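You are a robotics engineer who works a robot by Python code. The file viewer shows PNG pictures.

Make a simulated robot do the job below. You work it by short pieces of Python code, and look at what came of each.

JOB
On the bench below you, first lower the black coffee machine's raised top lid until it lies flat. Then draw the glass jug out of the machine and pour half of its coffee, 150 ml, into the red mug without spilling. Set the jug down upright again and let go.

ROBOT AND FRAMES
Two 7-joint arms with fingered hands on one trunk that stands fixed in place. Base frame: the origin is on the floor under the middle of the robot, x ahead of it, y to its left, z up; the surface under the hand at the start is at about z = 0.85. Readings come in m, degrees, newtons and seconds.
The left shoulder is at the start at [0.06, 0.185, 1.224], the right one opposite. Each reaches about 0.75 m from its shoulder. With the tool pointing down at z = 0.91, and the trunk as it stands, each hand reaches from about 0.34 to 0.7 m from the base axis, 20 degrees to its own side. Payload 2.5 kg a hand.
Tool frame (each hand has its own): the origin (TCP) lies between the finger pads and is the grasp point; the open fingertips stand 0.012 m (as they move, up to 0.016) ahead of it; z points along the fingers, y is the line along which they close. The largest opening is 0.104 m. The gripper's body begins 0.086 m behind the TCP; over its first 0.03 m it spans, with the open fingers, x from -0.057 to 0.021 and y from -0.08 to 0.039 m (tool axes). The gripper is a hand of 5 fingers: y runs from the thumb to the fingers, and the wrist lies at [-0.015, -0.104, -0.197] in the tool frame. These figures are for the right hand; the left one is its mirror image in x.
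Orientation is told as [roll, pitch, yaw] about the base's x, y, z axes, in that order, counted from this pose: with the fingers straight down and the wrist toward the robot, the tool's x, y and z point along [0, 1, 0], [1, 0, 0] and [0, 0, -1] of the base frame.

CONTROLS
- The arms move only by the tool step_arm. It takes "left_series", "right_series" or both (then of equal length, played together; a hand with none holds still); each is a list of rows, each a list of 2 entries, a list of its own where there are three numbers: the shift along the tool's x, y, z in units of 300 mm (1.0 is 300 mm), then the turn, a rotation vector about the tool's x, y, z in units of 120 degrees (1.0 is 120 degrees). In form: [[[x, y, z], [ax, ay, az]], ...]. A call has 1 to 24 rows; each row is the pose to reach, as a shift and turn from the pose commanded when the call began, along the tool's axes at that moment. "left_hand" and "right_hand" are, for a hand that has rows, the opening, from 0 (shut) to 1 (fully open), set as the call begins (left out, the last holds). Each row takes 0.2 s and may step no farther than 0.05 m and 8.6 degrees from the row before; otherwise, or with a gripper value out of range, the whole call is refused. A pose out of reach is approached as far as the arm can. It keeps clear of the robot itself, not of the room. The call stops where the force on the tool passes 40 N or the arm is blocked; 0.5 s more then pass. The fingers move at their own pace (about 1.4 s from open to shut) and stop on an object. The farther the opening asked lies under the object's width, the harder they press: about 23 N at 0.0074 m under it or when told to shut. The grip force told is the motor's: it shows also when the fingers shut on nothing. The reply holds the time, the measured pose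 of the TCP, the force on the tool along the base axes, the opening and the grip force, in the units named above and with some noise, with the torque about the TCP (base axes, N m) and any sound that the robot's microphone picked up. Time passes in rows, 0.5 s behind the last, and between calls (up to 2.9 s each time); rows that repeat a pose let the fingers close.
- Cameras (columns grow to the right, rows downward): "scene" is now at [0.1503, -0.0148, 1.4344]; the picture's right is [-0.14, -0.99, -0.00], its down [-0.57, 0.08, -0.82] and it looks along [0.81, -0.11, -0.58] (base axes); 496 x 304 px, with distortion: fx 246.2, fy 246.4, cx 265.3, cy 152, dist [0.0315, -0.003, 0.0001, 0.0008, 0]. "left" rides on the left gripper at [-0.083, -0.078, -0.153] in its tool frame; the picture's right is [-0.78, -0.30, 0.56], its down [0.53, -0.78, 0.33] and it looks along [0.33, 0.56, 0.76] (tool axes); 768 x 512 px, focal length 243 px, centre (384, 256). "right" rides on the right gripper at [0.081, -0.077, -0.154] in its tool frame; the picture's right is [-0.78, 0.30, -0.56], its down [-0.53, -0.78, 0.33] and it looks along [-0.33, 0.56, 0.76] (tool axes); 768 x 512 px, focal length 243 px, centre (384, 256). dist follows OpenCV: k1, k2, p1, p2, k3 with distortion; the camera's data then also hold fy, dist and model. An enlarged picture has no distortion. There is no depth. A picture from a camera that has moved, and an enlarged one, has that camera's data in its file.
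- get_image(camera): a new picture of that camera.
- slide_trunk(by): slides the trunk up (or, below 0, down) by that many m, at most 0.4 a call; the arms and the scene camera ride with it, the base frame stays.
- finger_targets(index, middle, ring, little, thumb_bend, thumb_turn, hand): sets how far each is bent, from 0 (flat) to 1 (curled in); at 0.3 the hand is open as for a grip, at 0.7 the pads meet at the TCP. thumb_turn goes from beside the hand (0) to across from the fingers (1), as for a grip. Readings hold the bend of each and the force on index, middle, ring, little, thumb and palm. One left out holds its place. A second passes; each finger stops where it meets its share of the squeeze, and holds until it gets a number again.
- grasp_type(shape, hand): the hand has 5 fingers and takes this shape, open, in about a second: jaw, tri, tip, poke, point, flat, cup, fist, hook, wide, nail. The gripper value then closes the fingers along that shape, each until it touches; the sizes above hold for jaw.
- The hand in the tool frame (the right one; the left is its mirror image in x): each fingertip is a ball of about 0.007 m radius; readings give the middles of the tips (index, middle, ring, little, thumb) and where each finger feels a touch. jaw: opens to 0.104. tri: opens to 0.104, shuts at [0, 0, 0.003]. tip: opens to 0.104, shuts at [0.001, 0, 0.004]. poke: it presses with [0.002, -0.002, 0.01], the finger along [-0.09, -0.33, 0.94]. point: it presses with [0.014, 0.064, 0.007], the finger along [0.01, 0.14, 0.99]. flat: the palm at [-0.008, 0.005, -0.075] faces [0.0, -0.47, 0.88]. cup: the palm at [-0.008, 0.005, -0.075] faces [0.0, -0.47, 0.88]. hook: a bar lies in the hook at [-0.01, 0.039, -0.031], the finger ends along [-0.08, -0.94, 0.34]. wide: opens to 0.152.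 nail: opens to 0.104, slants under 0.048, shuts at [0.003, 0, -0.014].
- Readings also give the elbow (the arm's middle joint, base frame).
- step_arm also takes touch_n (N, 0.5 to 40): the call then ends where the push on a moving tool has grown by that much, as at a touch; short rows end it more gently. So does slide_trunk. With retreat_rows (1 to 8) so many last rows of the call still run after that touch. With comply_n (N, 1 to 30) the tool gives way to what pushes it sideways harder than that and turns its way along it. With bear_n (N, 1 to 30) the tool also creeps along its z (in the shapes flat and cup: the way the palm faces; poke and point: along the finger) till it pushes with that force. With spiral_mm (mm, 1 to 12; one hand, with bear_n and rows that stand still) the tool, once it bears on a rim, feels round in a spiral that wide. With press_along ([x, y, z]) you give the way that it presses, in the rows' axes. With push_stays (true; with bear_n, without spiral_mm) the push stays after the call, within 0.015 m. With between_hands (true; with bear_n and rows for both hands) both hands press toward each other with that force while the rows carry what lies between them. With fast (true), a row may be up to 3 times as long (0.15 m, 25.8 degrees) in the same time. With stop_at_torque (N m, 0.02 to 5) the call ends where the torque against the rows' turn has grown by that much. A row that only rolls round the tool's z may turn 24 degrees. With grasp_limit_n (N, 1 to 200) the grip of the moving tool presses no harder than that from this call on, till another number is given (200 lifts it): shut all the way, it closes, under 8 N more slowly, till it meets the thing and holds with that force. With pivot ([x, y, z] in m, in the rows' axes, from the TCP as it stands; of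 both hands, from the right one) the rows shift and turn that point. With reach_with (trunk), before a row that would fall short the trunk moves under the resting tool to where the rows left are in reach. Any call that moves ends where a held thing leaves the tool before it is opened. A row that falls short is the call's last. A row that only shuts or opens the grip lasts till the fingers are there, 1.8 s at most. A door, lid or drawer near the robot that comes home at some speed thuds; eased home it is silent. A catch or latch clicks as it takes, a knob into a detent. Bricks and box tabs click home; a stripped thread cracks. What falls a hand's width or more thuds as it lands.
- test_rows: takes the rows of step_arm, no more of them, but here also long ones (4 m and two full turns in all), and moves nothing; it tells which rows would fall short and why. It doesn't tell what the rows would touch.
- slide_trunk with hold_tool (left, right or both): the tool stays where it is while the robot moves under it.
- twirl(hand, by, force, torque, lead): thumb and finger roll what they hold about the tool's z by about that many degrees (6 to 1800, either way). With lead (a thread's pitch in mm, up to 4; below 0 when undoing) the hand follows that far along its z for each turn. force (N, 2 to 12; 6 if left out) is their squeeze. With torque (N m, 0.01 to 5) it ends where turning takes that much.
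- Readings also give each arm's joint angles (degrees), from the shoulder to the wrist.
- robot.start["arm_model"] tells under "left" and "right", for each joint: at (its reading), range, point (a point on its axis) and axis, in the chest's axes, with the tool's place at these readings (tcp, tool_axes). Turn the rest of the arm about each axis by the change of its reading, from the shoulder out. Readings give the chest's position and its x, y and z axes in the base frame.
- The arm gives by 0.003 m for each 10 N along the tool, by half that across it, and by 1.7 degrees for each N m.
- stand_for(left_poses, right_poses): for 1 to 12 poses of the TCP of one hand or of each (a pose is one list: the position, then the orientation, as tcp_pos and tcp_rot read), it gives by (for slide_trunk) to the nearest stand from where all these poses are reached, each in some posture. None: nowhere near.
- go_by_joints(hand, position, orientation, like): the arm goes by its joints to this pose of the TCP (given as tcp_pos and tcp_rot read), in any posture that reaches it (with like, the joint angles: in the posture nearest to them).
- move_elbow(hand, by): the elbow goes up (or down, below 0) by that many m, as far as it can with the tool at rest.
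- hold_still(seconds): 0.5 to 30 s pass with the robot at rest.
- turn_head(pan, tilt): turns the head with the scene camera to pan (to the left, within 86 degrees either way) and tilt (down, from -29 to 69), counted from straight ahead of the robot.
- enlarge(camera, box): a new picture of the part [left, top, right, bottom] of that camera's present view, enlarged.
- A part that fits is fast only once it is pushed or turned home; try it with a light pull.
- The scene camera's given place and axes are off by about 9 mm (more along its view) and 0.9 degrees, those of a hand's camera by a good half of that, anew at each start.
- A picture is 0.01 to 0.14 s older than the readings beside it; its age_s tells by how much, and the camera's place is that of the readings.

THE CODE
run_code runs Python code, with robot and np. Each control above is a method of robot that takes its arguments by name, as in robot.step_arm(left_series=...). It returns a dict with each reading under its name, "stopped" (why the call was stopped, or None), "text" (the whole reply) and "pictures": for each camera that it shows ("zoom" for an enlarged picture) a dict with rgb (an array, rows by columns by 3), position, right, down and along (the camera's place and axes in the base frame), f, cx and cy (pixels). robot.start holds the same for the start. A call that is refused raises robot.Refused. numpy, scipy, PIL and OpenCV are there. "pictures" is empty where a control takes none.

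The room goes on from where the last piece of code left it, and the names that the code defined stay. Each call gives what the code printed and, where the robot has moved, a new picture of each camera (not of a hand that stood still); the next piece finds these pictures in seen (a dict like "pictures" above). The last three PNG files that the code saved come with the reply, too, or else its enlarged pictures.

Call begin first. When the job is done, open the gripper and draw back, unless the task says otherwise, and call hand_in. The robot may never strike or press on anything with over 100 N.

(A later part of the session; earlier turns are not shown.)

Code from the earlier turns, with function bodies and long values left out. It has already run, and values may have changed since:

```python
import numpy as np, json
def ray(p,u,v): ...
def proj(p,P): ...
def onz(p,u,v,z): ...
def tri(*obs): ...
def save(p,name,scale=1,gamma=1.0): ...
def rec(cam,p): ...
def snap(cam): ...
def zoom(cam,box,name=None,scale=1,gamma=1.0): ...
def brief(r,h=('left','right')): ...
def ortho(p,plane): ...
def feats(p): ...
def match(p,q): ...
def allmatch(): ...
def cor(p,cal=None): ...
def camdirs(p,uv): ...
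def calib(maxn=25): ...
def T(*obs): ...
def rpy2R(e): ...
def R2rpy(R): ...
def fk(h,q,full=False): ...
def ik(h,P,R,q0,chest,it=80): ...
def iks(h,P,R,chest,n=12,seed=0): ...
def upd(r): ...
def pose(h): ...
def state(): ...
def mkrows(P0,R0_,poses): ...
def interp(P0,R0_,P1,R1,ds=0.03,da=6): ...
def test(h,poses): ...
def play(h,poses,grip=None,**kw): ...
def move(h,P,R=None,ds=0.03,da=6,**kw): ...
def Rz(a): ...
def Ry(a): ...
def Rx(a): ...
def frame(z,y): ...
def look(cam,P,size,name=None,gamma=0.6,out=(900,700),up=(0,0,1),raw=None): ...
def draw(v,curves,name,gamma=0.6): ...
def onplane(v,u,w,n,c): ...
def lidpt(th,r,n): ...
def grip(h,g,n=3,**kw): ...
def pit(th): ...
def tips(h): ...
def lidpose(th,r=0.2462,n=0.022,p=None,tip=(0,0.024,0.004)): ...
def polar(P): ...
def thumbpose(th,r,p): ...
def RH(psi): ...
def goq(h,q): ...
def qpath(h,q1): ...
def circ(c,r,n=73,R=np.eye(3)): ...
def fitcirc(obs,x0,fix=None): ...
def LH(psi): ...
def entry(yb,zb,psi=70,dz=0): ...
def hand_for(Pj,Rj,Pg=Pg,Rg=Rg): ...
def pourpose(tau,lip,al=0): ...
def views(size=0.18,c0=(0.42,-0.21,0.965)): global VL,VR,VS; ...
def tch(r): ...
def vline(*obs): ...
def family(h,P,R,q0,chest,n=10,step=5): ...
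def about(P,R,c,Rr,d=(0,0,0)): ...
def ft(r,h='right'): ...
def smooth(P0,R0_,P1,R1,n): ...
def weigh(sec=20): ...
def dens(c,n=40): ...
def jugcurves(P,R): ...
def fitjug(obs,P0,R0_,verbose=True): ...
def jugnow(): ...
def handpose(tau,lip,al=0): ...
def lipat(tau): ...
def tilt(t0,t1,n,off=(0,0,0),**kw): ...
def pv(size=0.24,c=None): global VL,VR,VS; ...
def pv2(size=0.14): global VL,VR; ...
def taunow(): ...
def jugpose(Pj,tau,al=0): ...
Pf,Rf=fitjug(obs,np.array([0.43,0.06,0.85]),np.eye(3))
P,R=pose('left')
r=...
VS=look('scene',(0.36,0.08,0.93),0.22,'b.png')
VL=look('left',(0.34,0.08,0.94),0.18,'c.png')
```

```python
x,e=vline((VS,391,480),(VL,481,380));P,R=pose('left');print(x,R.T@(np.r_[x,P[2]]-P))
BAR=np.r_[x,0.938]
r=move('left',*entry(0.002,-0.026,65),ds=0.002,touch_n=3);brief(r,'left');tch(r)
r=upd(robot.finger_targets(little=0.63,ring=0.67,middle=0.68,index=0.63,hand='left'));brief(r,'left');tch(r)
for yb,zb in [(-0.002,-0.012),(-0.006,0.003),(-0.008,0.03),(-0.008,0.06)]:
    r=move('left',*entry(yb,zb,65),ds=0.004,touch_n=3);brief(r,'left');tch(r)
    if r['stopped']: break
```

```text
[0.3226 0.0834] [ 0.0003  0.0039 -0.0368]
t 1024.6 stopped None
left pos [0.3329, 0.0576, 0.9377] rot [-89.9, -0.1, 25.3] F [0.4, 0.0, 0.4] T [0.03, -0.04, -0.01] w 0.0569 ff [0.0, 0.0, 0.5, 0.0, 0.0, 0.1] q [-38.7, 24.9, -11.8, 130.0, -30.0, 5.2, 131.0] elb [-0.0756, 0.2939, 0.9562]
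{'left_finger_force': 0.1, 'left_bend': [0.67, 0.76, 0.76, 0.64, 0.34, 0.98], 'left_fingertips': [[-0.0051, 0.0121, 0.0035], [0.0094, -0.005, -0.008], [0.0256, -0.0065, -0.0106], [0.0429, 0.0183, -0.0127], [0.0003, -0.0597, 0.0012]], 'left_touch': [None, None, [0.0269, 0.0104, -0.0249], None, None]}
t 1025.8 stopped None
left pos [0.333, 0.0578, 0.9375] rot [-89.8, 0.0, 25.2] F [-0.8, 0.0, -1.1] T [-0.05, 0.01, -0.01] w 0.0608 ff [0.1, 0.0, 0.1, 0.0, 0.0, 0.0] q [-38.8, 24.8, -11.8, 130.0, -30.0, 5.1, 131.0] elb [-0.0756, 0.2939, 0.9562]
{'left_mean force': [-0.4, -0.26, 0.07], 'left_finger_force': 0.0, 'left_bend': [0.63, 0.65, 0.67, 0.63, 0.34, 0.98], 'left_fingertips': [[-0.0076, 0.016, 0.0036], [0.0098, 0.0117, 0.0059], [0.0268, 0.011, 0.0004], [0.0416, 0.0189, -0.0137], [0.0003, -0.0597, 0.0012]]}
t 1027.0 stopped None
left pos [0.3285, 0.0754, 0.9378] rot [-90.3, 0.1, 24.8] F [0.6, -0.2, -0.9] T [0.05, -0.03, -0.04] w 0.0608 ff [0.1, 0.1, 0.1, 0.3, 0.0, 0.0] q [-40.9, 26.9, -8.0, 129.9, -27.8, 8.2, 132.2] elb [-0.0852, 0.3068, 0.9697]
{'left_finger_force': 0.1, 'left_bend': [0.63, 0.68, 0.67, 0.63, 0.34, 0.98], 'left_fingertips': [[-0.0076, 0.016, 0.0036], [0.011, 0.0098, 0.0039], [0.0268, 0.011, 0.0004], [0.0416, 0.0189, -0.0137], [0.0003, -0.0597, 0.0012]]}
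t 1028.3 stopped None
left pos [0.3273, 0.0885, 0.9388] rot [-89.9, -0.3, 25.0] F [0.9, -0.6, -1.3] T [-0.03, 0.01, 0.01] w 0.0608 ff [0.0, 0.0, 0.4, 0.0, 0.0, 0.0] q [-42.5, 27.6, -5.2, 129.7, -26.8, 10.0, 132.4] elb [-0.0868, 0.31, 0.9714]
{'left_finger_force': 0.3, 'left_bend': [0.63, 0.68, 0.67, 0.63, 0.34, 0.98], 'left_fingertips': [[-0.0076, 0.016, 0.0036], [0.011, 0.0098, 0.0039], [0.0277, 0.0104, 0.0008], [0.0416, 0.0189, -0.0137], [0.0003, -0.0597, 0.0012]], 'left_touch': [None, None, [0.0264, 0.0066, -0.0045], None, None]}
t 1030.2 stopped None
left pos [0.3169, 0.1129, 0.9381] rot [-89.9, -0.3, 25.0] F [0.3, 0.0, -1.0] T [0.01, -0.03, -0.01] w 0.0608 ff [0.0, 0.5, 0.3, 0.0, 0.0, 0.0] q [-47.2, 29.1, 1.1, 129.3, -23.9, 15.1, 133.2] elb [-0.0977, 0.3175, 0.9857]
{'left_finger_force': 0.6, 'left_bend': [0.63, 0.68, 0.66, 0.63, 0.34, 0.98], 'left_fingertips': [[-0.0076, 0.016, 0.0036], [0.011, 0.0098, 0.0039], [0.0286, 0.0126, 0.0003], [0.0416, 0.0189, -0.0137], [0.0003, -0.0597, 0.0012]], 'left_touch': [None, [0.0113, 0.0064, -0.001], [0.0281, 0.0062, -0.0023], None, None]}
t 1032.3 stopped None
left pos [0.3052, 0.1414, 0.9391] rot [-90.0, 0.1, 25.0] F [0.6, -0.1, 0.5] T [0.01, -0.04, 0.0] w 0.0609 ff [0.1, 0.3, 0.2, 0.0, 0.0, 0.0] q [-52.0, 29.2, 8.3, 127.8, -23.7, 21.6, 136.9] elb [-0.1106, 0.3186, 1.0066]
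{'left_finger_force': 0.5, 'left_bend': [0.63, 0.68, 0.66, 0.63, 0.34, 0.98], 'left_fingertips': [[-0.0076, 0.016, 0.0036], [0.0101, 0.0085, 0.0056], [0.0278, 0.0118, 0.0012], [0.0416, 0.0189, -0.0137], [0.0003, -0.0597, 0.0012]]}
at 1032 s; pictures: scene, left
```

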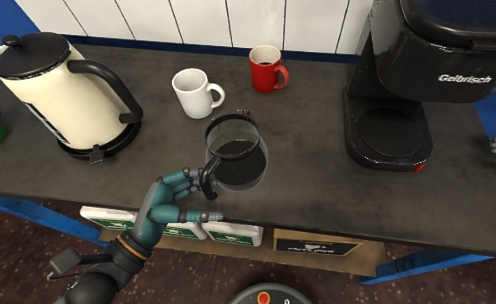

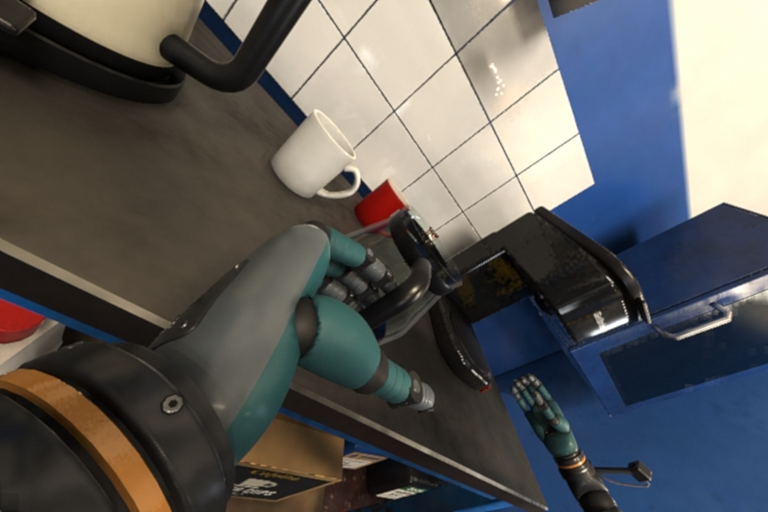

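```python
r=upd(robot.finger_targets(little=0.55,ring=0.53,middle=0.53,index=0.53,hand='left'));r=upd(robot.hold_still(seconds=1));brief(r,'left');tch(r)
P,R=pose('left')
r=move('left',P+R@np.array([0,0.002,-0.02]),R,ds=0.004,touch_n=3);brief(r,'left');tch(r)
VS=look('scene',(0.35,0.12,0.93),0.26,'b.png')
```

```text
t 1034.3 stopped None
left pos [0.3052, 0.1414, 0.9391] rot [-90.0, 0.1, 25.0] F [-0.1, 0.5, 0.4] T [0.01, -0.01, 0.01] w 0.0743 ff [0.0, 0.1, 0.1, 0.0, 0.0, 0.1] q [-52.0, 29.2, 8.3, 127.8, -23.7, 21.6, 136.8] elb [-0.1106, 0.3186, 1.0066]
{'left_mean force': [-0.16, -0.19, -0.05], 'left_finger_force': 0.1, 'left_bend': [0.53, 0.54, 0.53, 0.55, 0.34, 0.97], 'left_fingertips': [[-0.0058, 0.0296, 0.004], [0.0115, 0.0291, 0.0037], [0.0276, 0.0294, 0.0003], [0.0423, 0.0296, -0.0126], [-0.0002, -0.0596, 0.0021]]}
t 1035.9 stopped None
left pos [0.2978, 0.1601, 0.9369] rot [-90.0, 0.1, 25.0] F [0.2, 0.0, -0.7] T [0.0, 0.0, 0.03] w 0.0743 ff [0.0, 0.0, 0.0, 0.1, 0.1, 0.1] q [-54.8, 29.7, 12.4, 126.6, -21.7, 25.5, 137.3] elb [-0.1175, 0.3227, 1.0128]
{'left_finger_force': 0.0, 'left_bend': [0.53, 0.54, 0.53, 0.55, 0.34, 0.97], 'left_fingertips': [[-0.0058, 0.0296, 0.004], [0.0115, 0.0291, 0.0037], [0.0276, 0.0294, 0.0003], [0.0423, 0.0296, -0.0126], [-0.0005, -0.0602, 0.0009]]}
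at 1036 s; pictures: scene, left, b.png
```

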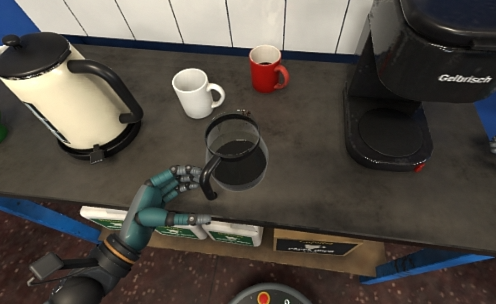

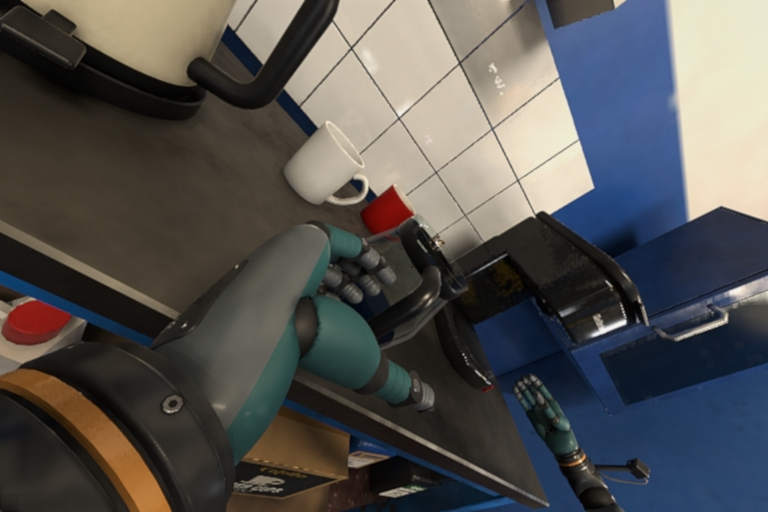

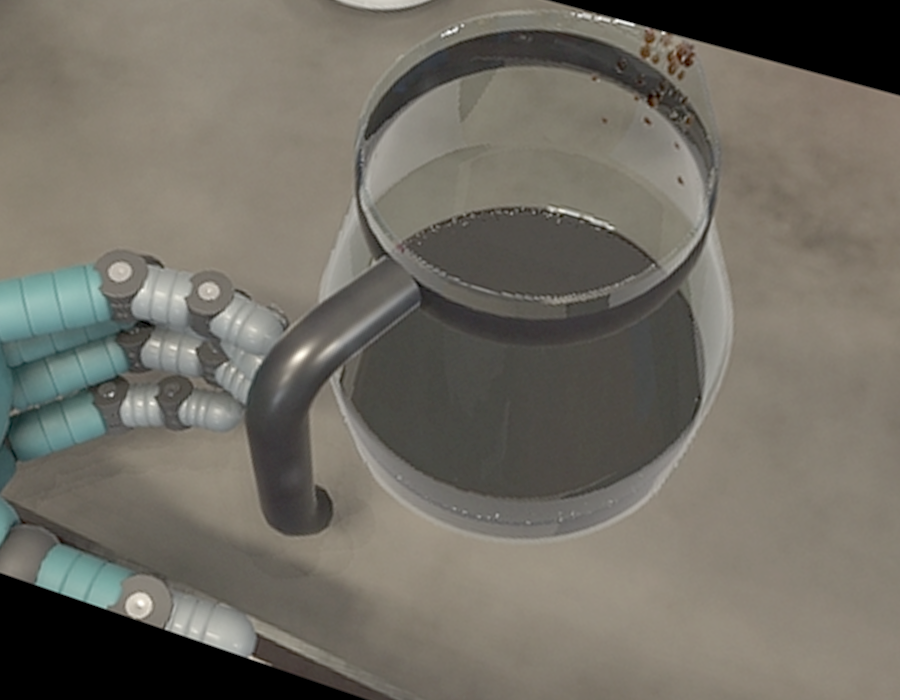

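```python
P,R=pose('left')
r=move('left',P+[0.0,0.045,0.0],R,ds=0.008,touch_n=3);brief(r,'left')
r=upd(robot.slide_trunk(by=0.11));brief(r)
P,R=pose('left')
ps=[(np.array([0.36,0.2,1.15]),LH(70))]
print(test('left',ps).split('\n')[0])
r=move('left',*ps[0],ds=0.02);brief(r,'left')
P,R=pose('right');r=move('right',P+[-0.06,-0.04,0.03],R,ds=0.02);brief(r,'right')
upd(robot.grasp_type(shape='jaw',hand='left'));r=grip('left',1.0,4);r=grip('right',1.0,6);brief(r)
upd(robot.turn_head(pan=-3,tilt=45))
a=look('scene',(0.55,0.08,0.88),0.42,'a.png')
b=look('scene',(0.5,-0.21,1.02),0.5,'b.png')
c=look('left',(0.64,0.08,0.89),0.26,'c.png')
```

```text
t 1038.2 stopped None
left pos [0.2981, 0.2068, 0.9376] rot [-90.0, 0.1, 25.0] F [-0.1, -0.3, -0.4] T [-0.03, -0.01, 0.04] w 0.0743 ff [0.0, 0.1, 0.1, 0.0, 0.0, 0.0] q [-56.6, 33.2, 20.0, 120.9, -16.9, 32.4, 139.7] elb [-0.1136, 0.3405, 1.027]
t 1040.1 stopped None
left pos [0.2977, 0.207, 1.0474] rot [-90.0, 0.1, 25.0] F [0.6, 0.4, 0.1] T [0.05, -0.01, 0.01] w 0.0743 ff [0.0, 0.1, 0.0, 0.0, 0.0, 0.0] q [-56.5, 32.7, 20.5, 121.4, -18.2, 32.3, 141.1] elb [-0.1164, 0.338, 1.1353]
right pos [0.4519, -0.3867, 1.0441] rot [90.0, 0.2, -20.0] F [0.0, -0.1, 0.5] T [-0.01, 0.02, -0.03] w 0.0299 ff [0.1, 0.0, 0.1, 0.1, 0.2, 0.0] q [2.8, 45.8, 16.7, 56.4, 137.0, -68.2, -10.5] elb [0.089, -0.384, 1.0891]
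every row is in reach
t 1041.9 stopped None
left pos [0.3601, 0.2005, 1.1487] rot [-90.0, 0.0, 19.8] F [-0.2, 0.0, -0.4] T [-0.03, -0.03, -0.05] w 0.0742 ff [0.0, 0.0, 0.0, 0.0, 0.0, 0.1] q [-55.7, 54.8, 32.9, 131.2, -9.3, 16.9, 155.6] elb [-0.0498, 0.4096, 1.1747]
t 1043.7 stopped None
right pos [0.3906, -0.4278, 1.0751] rot [90.0, 0.1, -20.0] F [-0.1, -0.4, -0.1] T [-0.06, -0.01, 0.03] w 0.0299 ff [0.1, 0.0, 0.0, 0.0, 0.1, 0.0] q [-11.0, 50.3, 29.7, 60.3, 141.2, -74.5, -7.6] elb [0.0475, -0.3981, 1.1053]
t 1052.5 stopped None
left pos [0.3597, 0.2002, 1.1486] rot [-90.0, 0.0, 19.9] F [0.7, 0.5, 0.4] T [0.03, -0.01, -0.03] w 0.0972 ff [0.0, 0.0, 0.1, 0.0, 0.1, 0.1] q [-55.5, 54.8, 32.7, 131.1, -9.3, 16.8, 155.6] elb [-0.0498, 0.4096, 1.1747]
right pos [0.3906, -0.4278, 1.0752] rot [90.0, 0.1, -20.0] F [-0.6, -1.0, 0.2] T [0.0, 0.0, 0.05] w 0.0981 ff [0.0, 0.0, 0.1, 0.0, 0.1, 0.1] q [-11.0, 50.3, 29.7, 60.3, 141.2, -74.5, -7.6] elb [0.0475, -0.3981, 1.1053]
at 1060 s; pictures: scene, right, left, a.png, b.png, c.png
```

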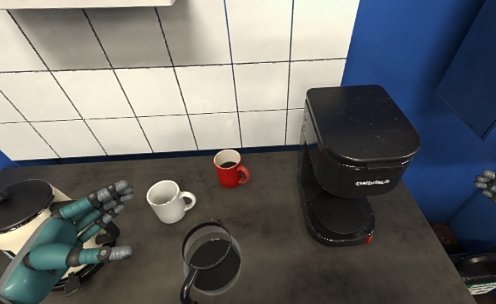

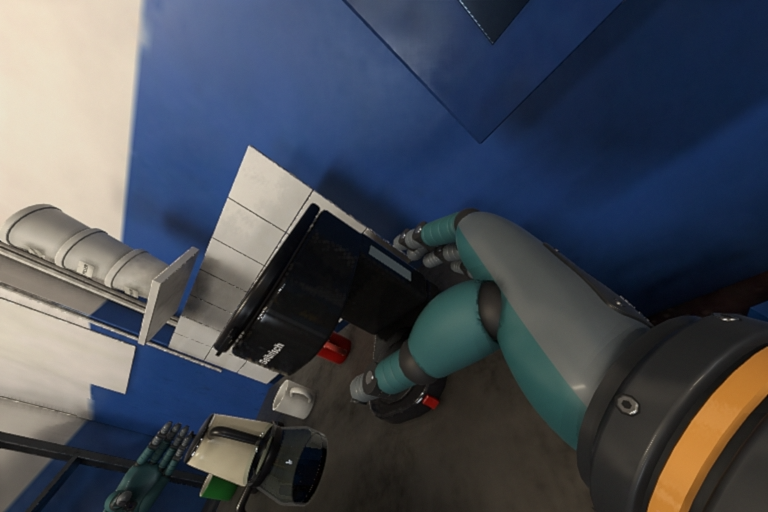

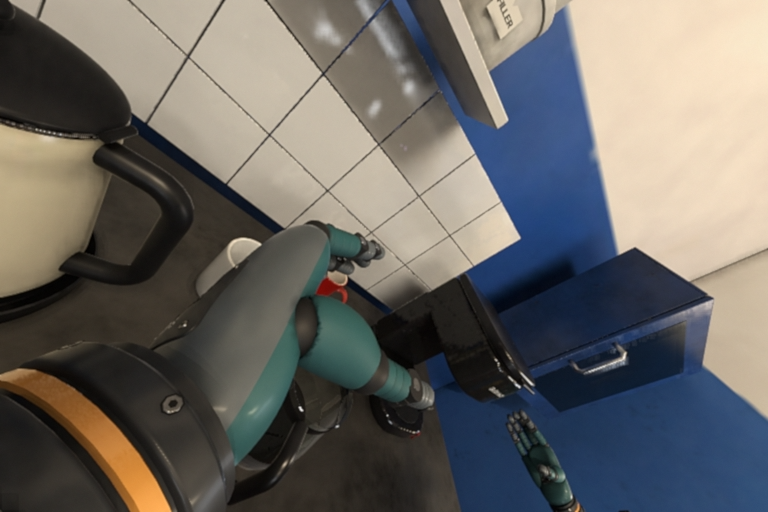

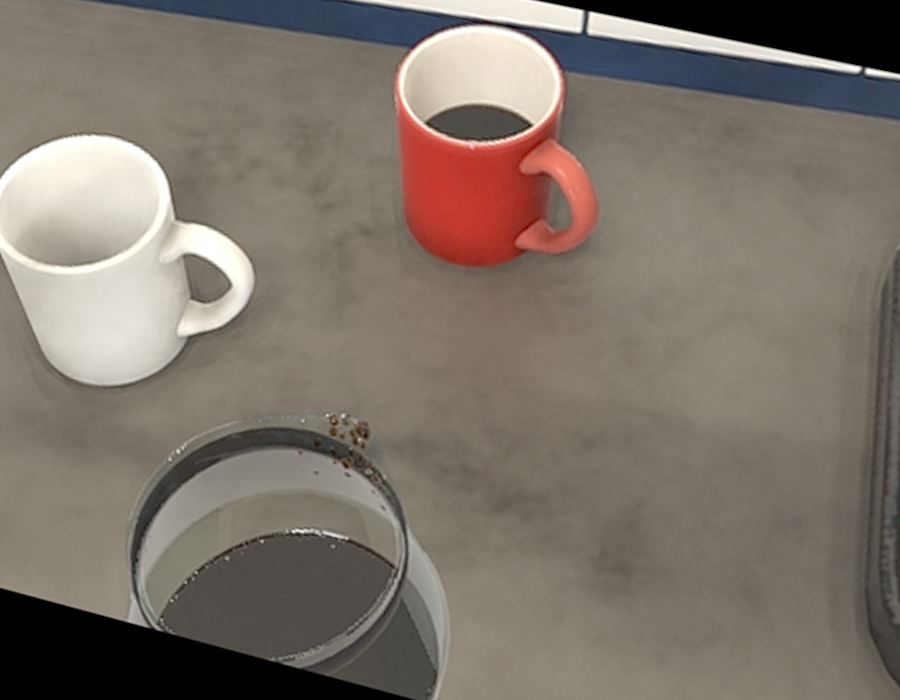

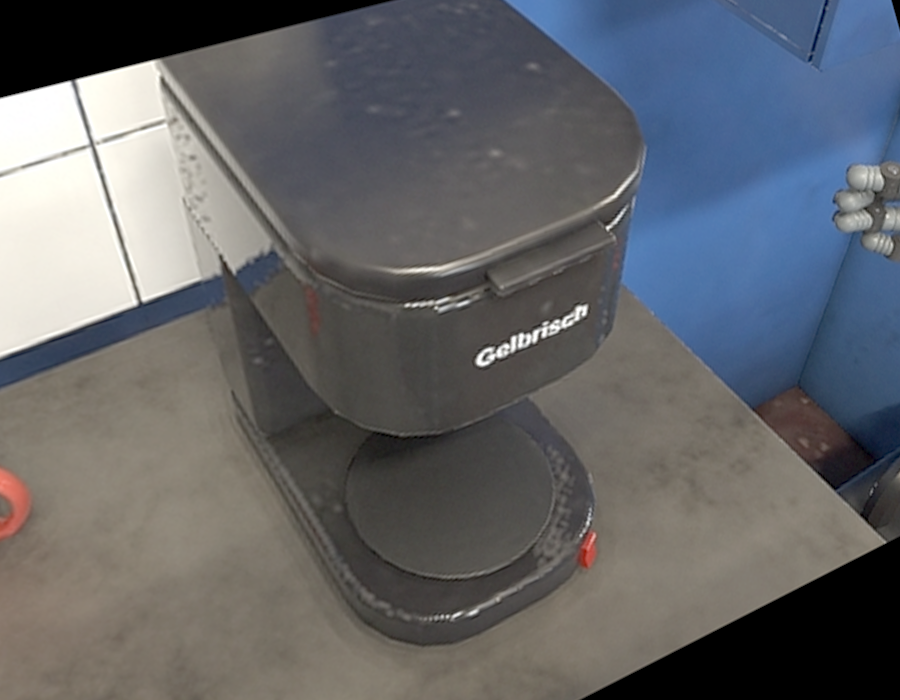

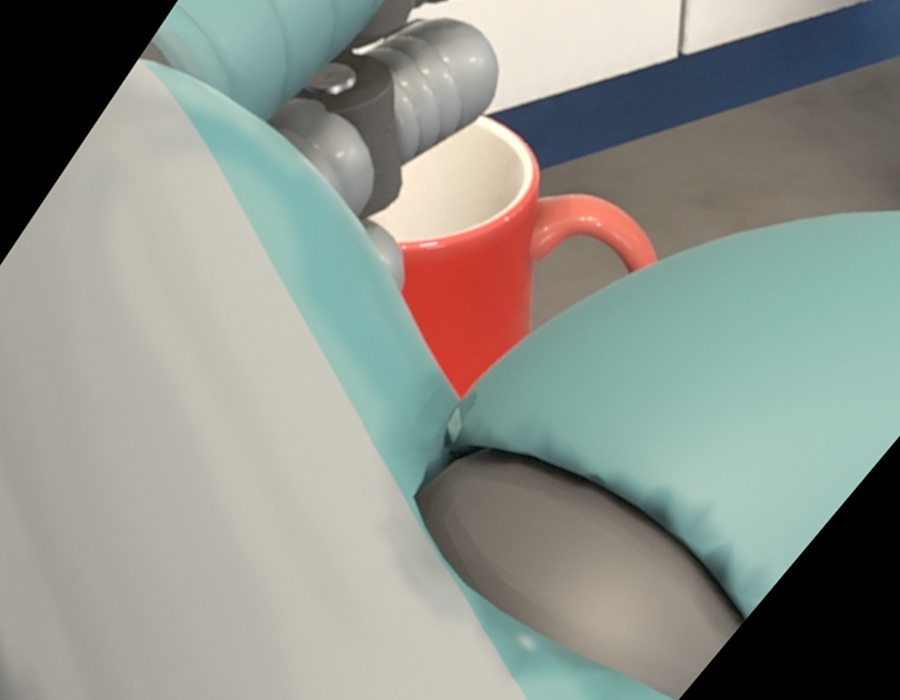

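```python
a=look('right',(0.54,-0.297,1.147),0.32);draw(a,[[[0.43,-0.298,1.1435],[0.66,-0.298,1.1435]]],'a.png')
b=look('right',(0.39,0.1,0.915),0.26,'b.png')
upd(robot.turn_head(pan=5,tilt=52))
c=look('scene',(0.4,0.1,0.91),0.3,'c.png')
```

```text
at 1069 s; pictures: scene, a.png, b.png, c.png
```

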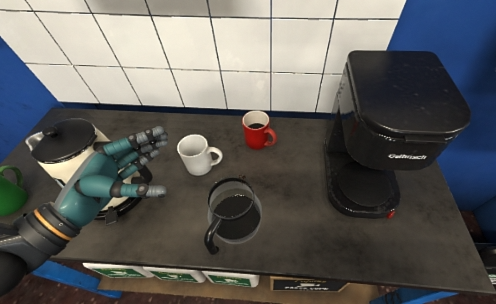

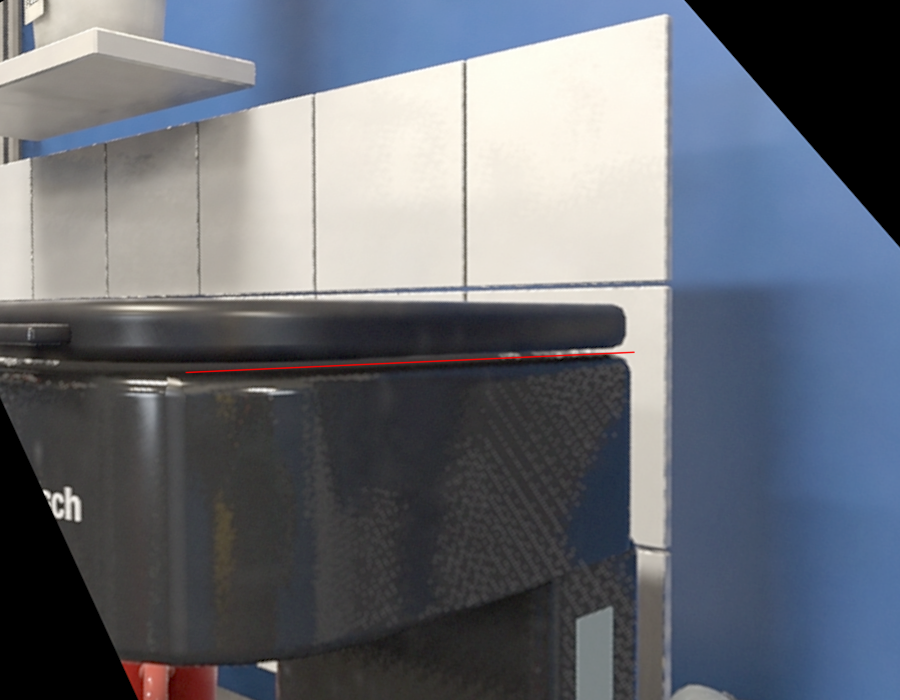

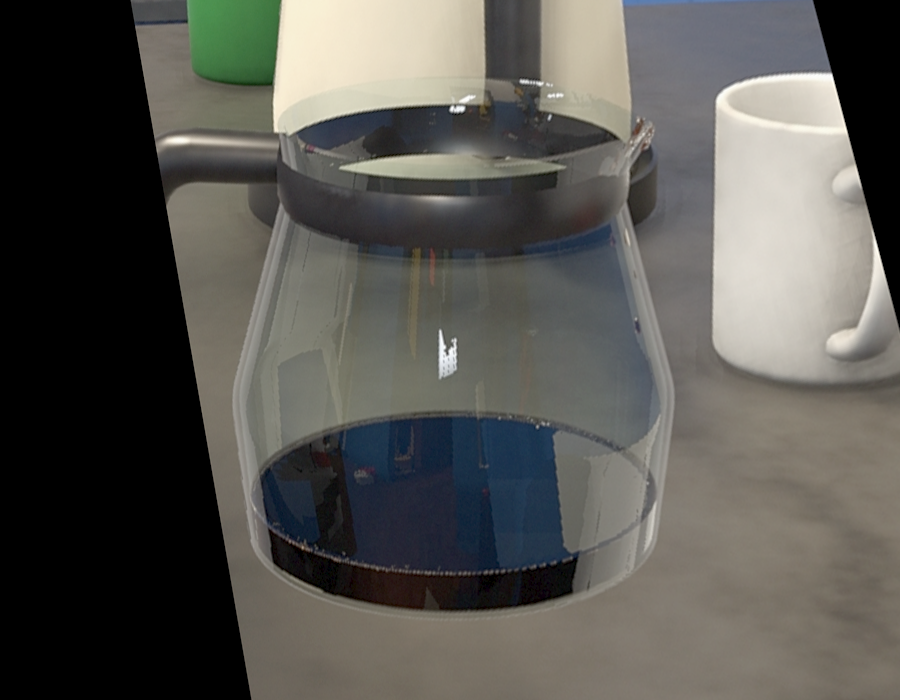

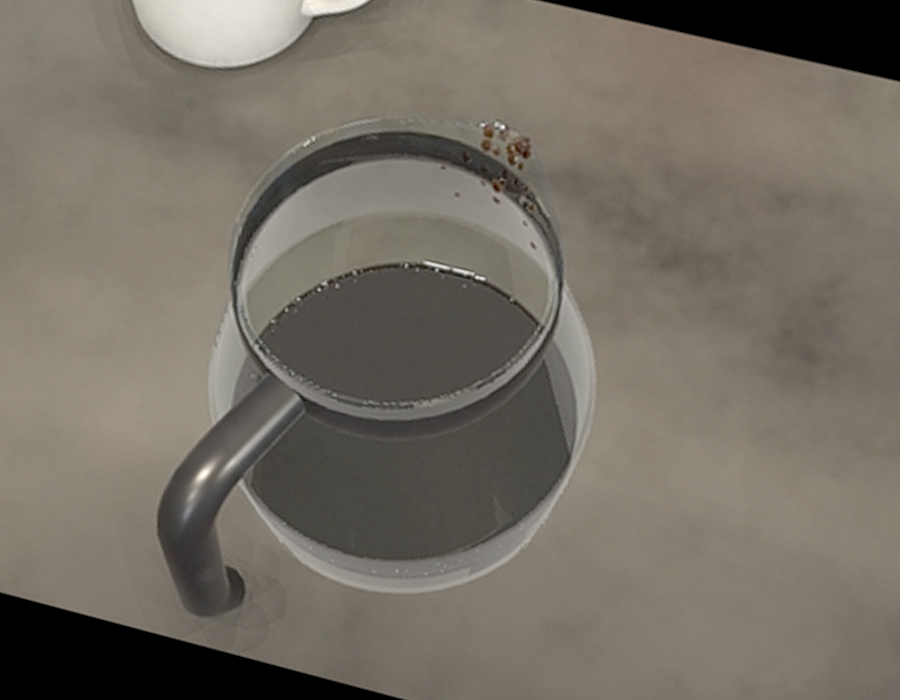

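Request:
hand_in()

```text
Handed in.
```

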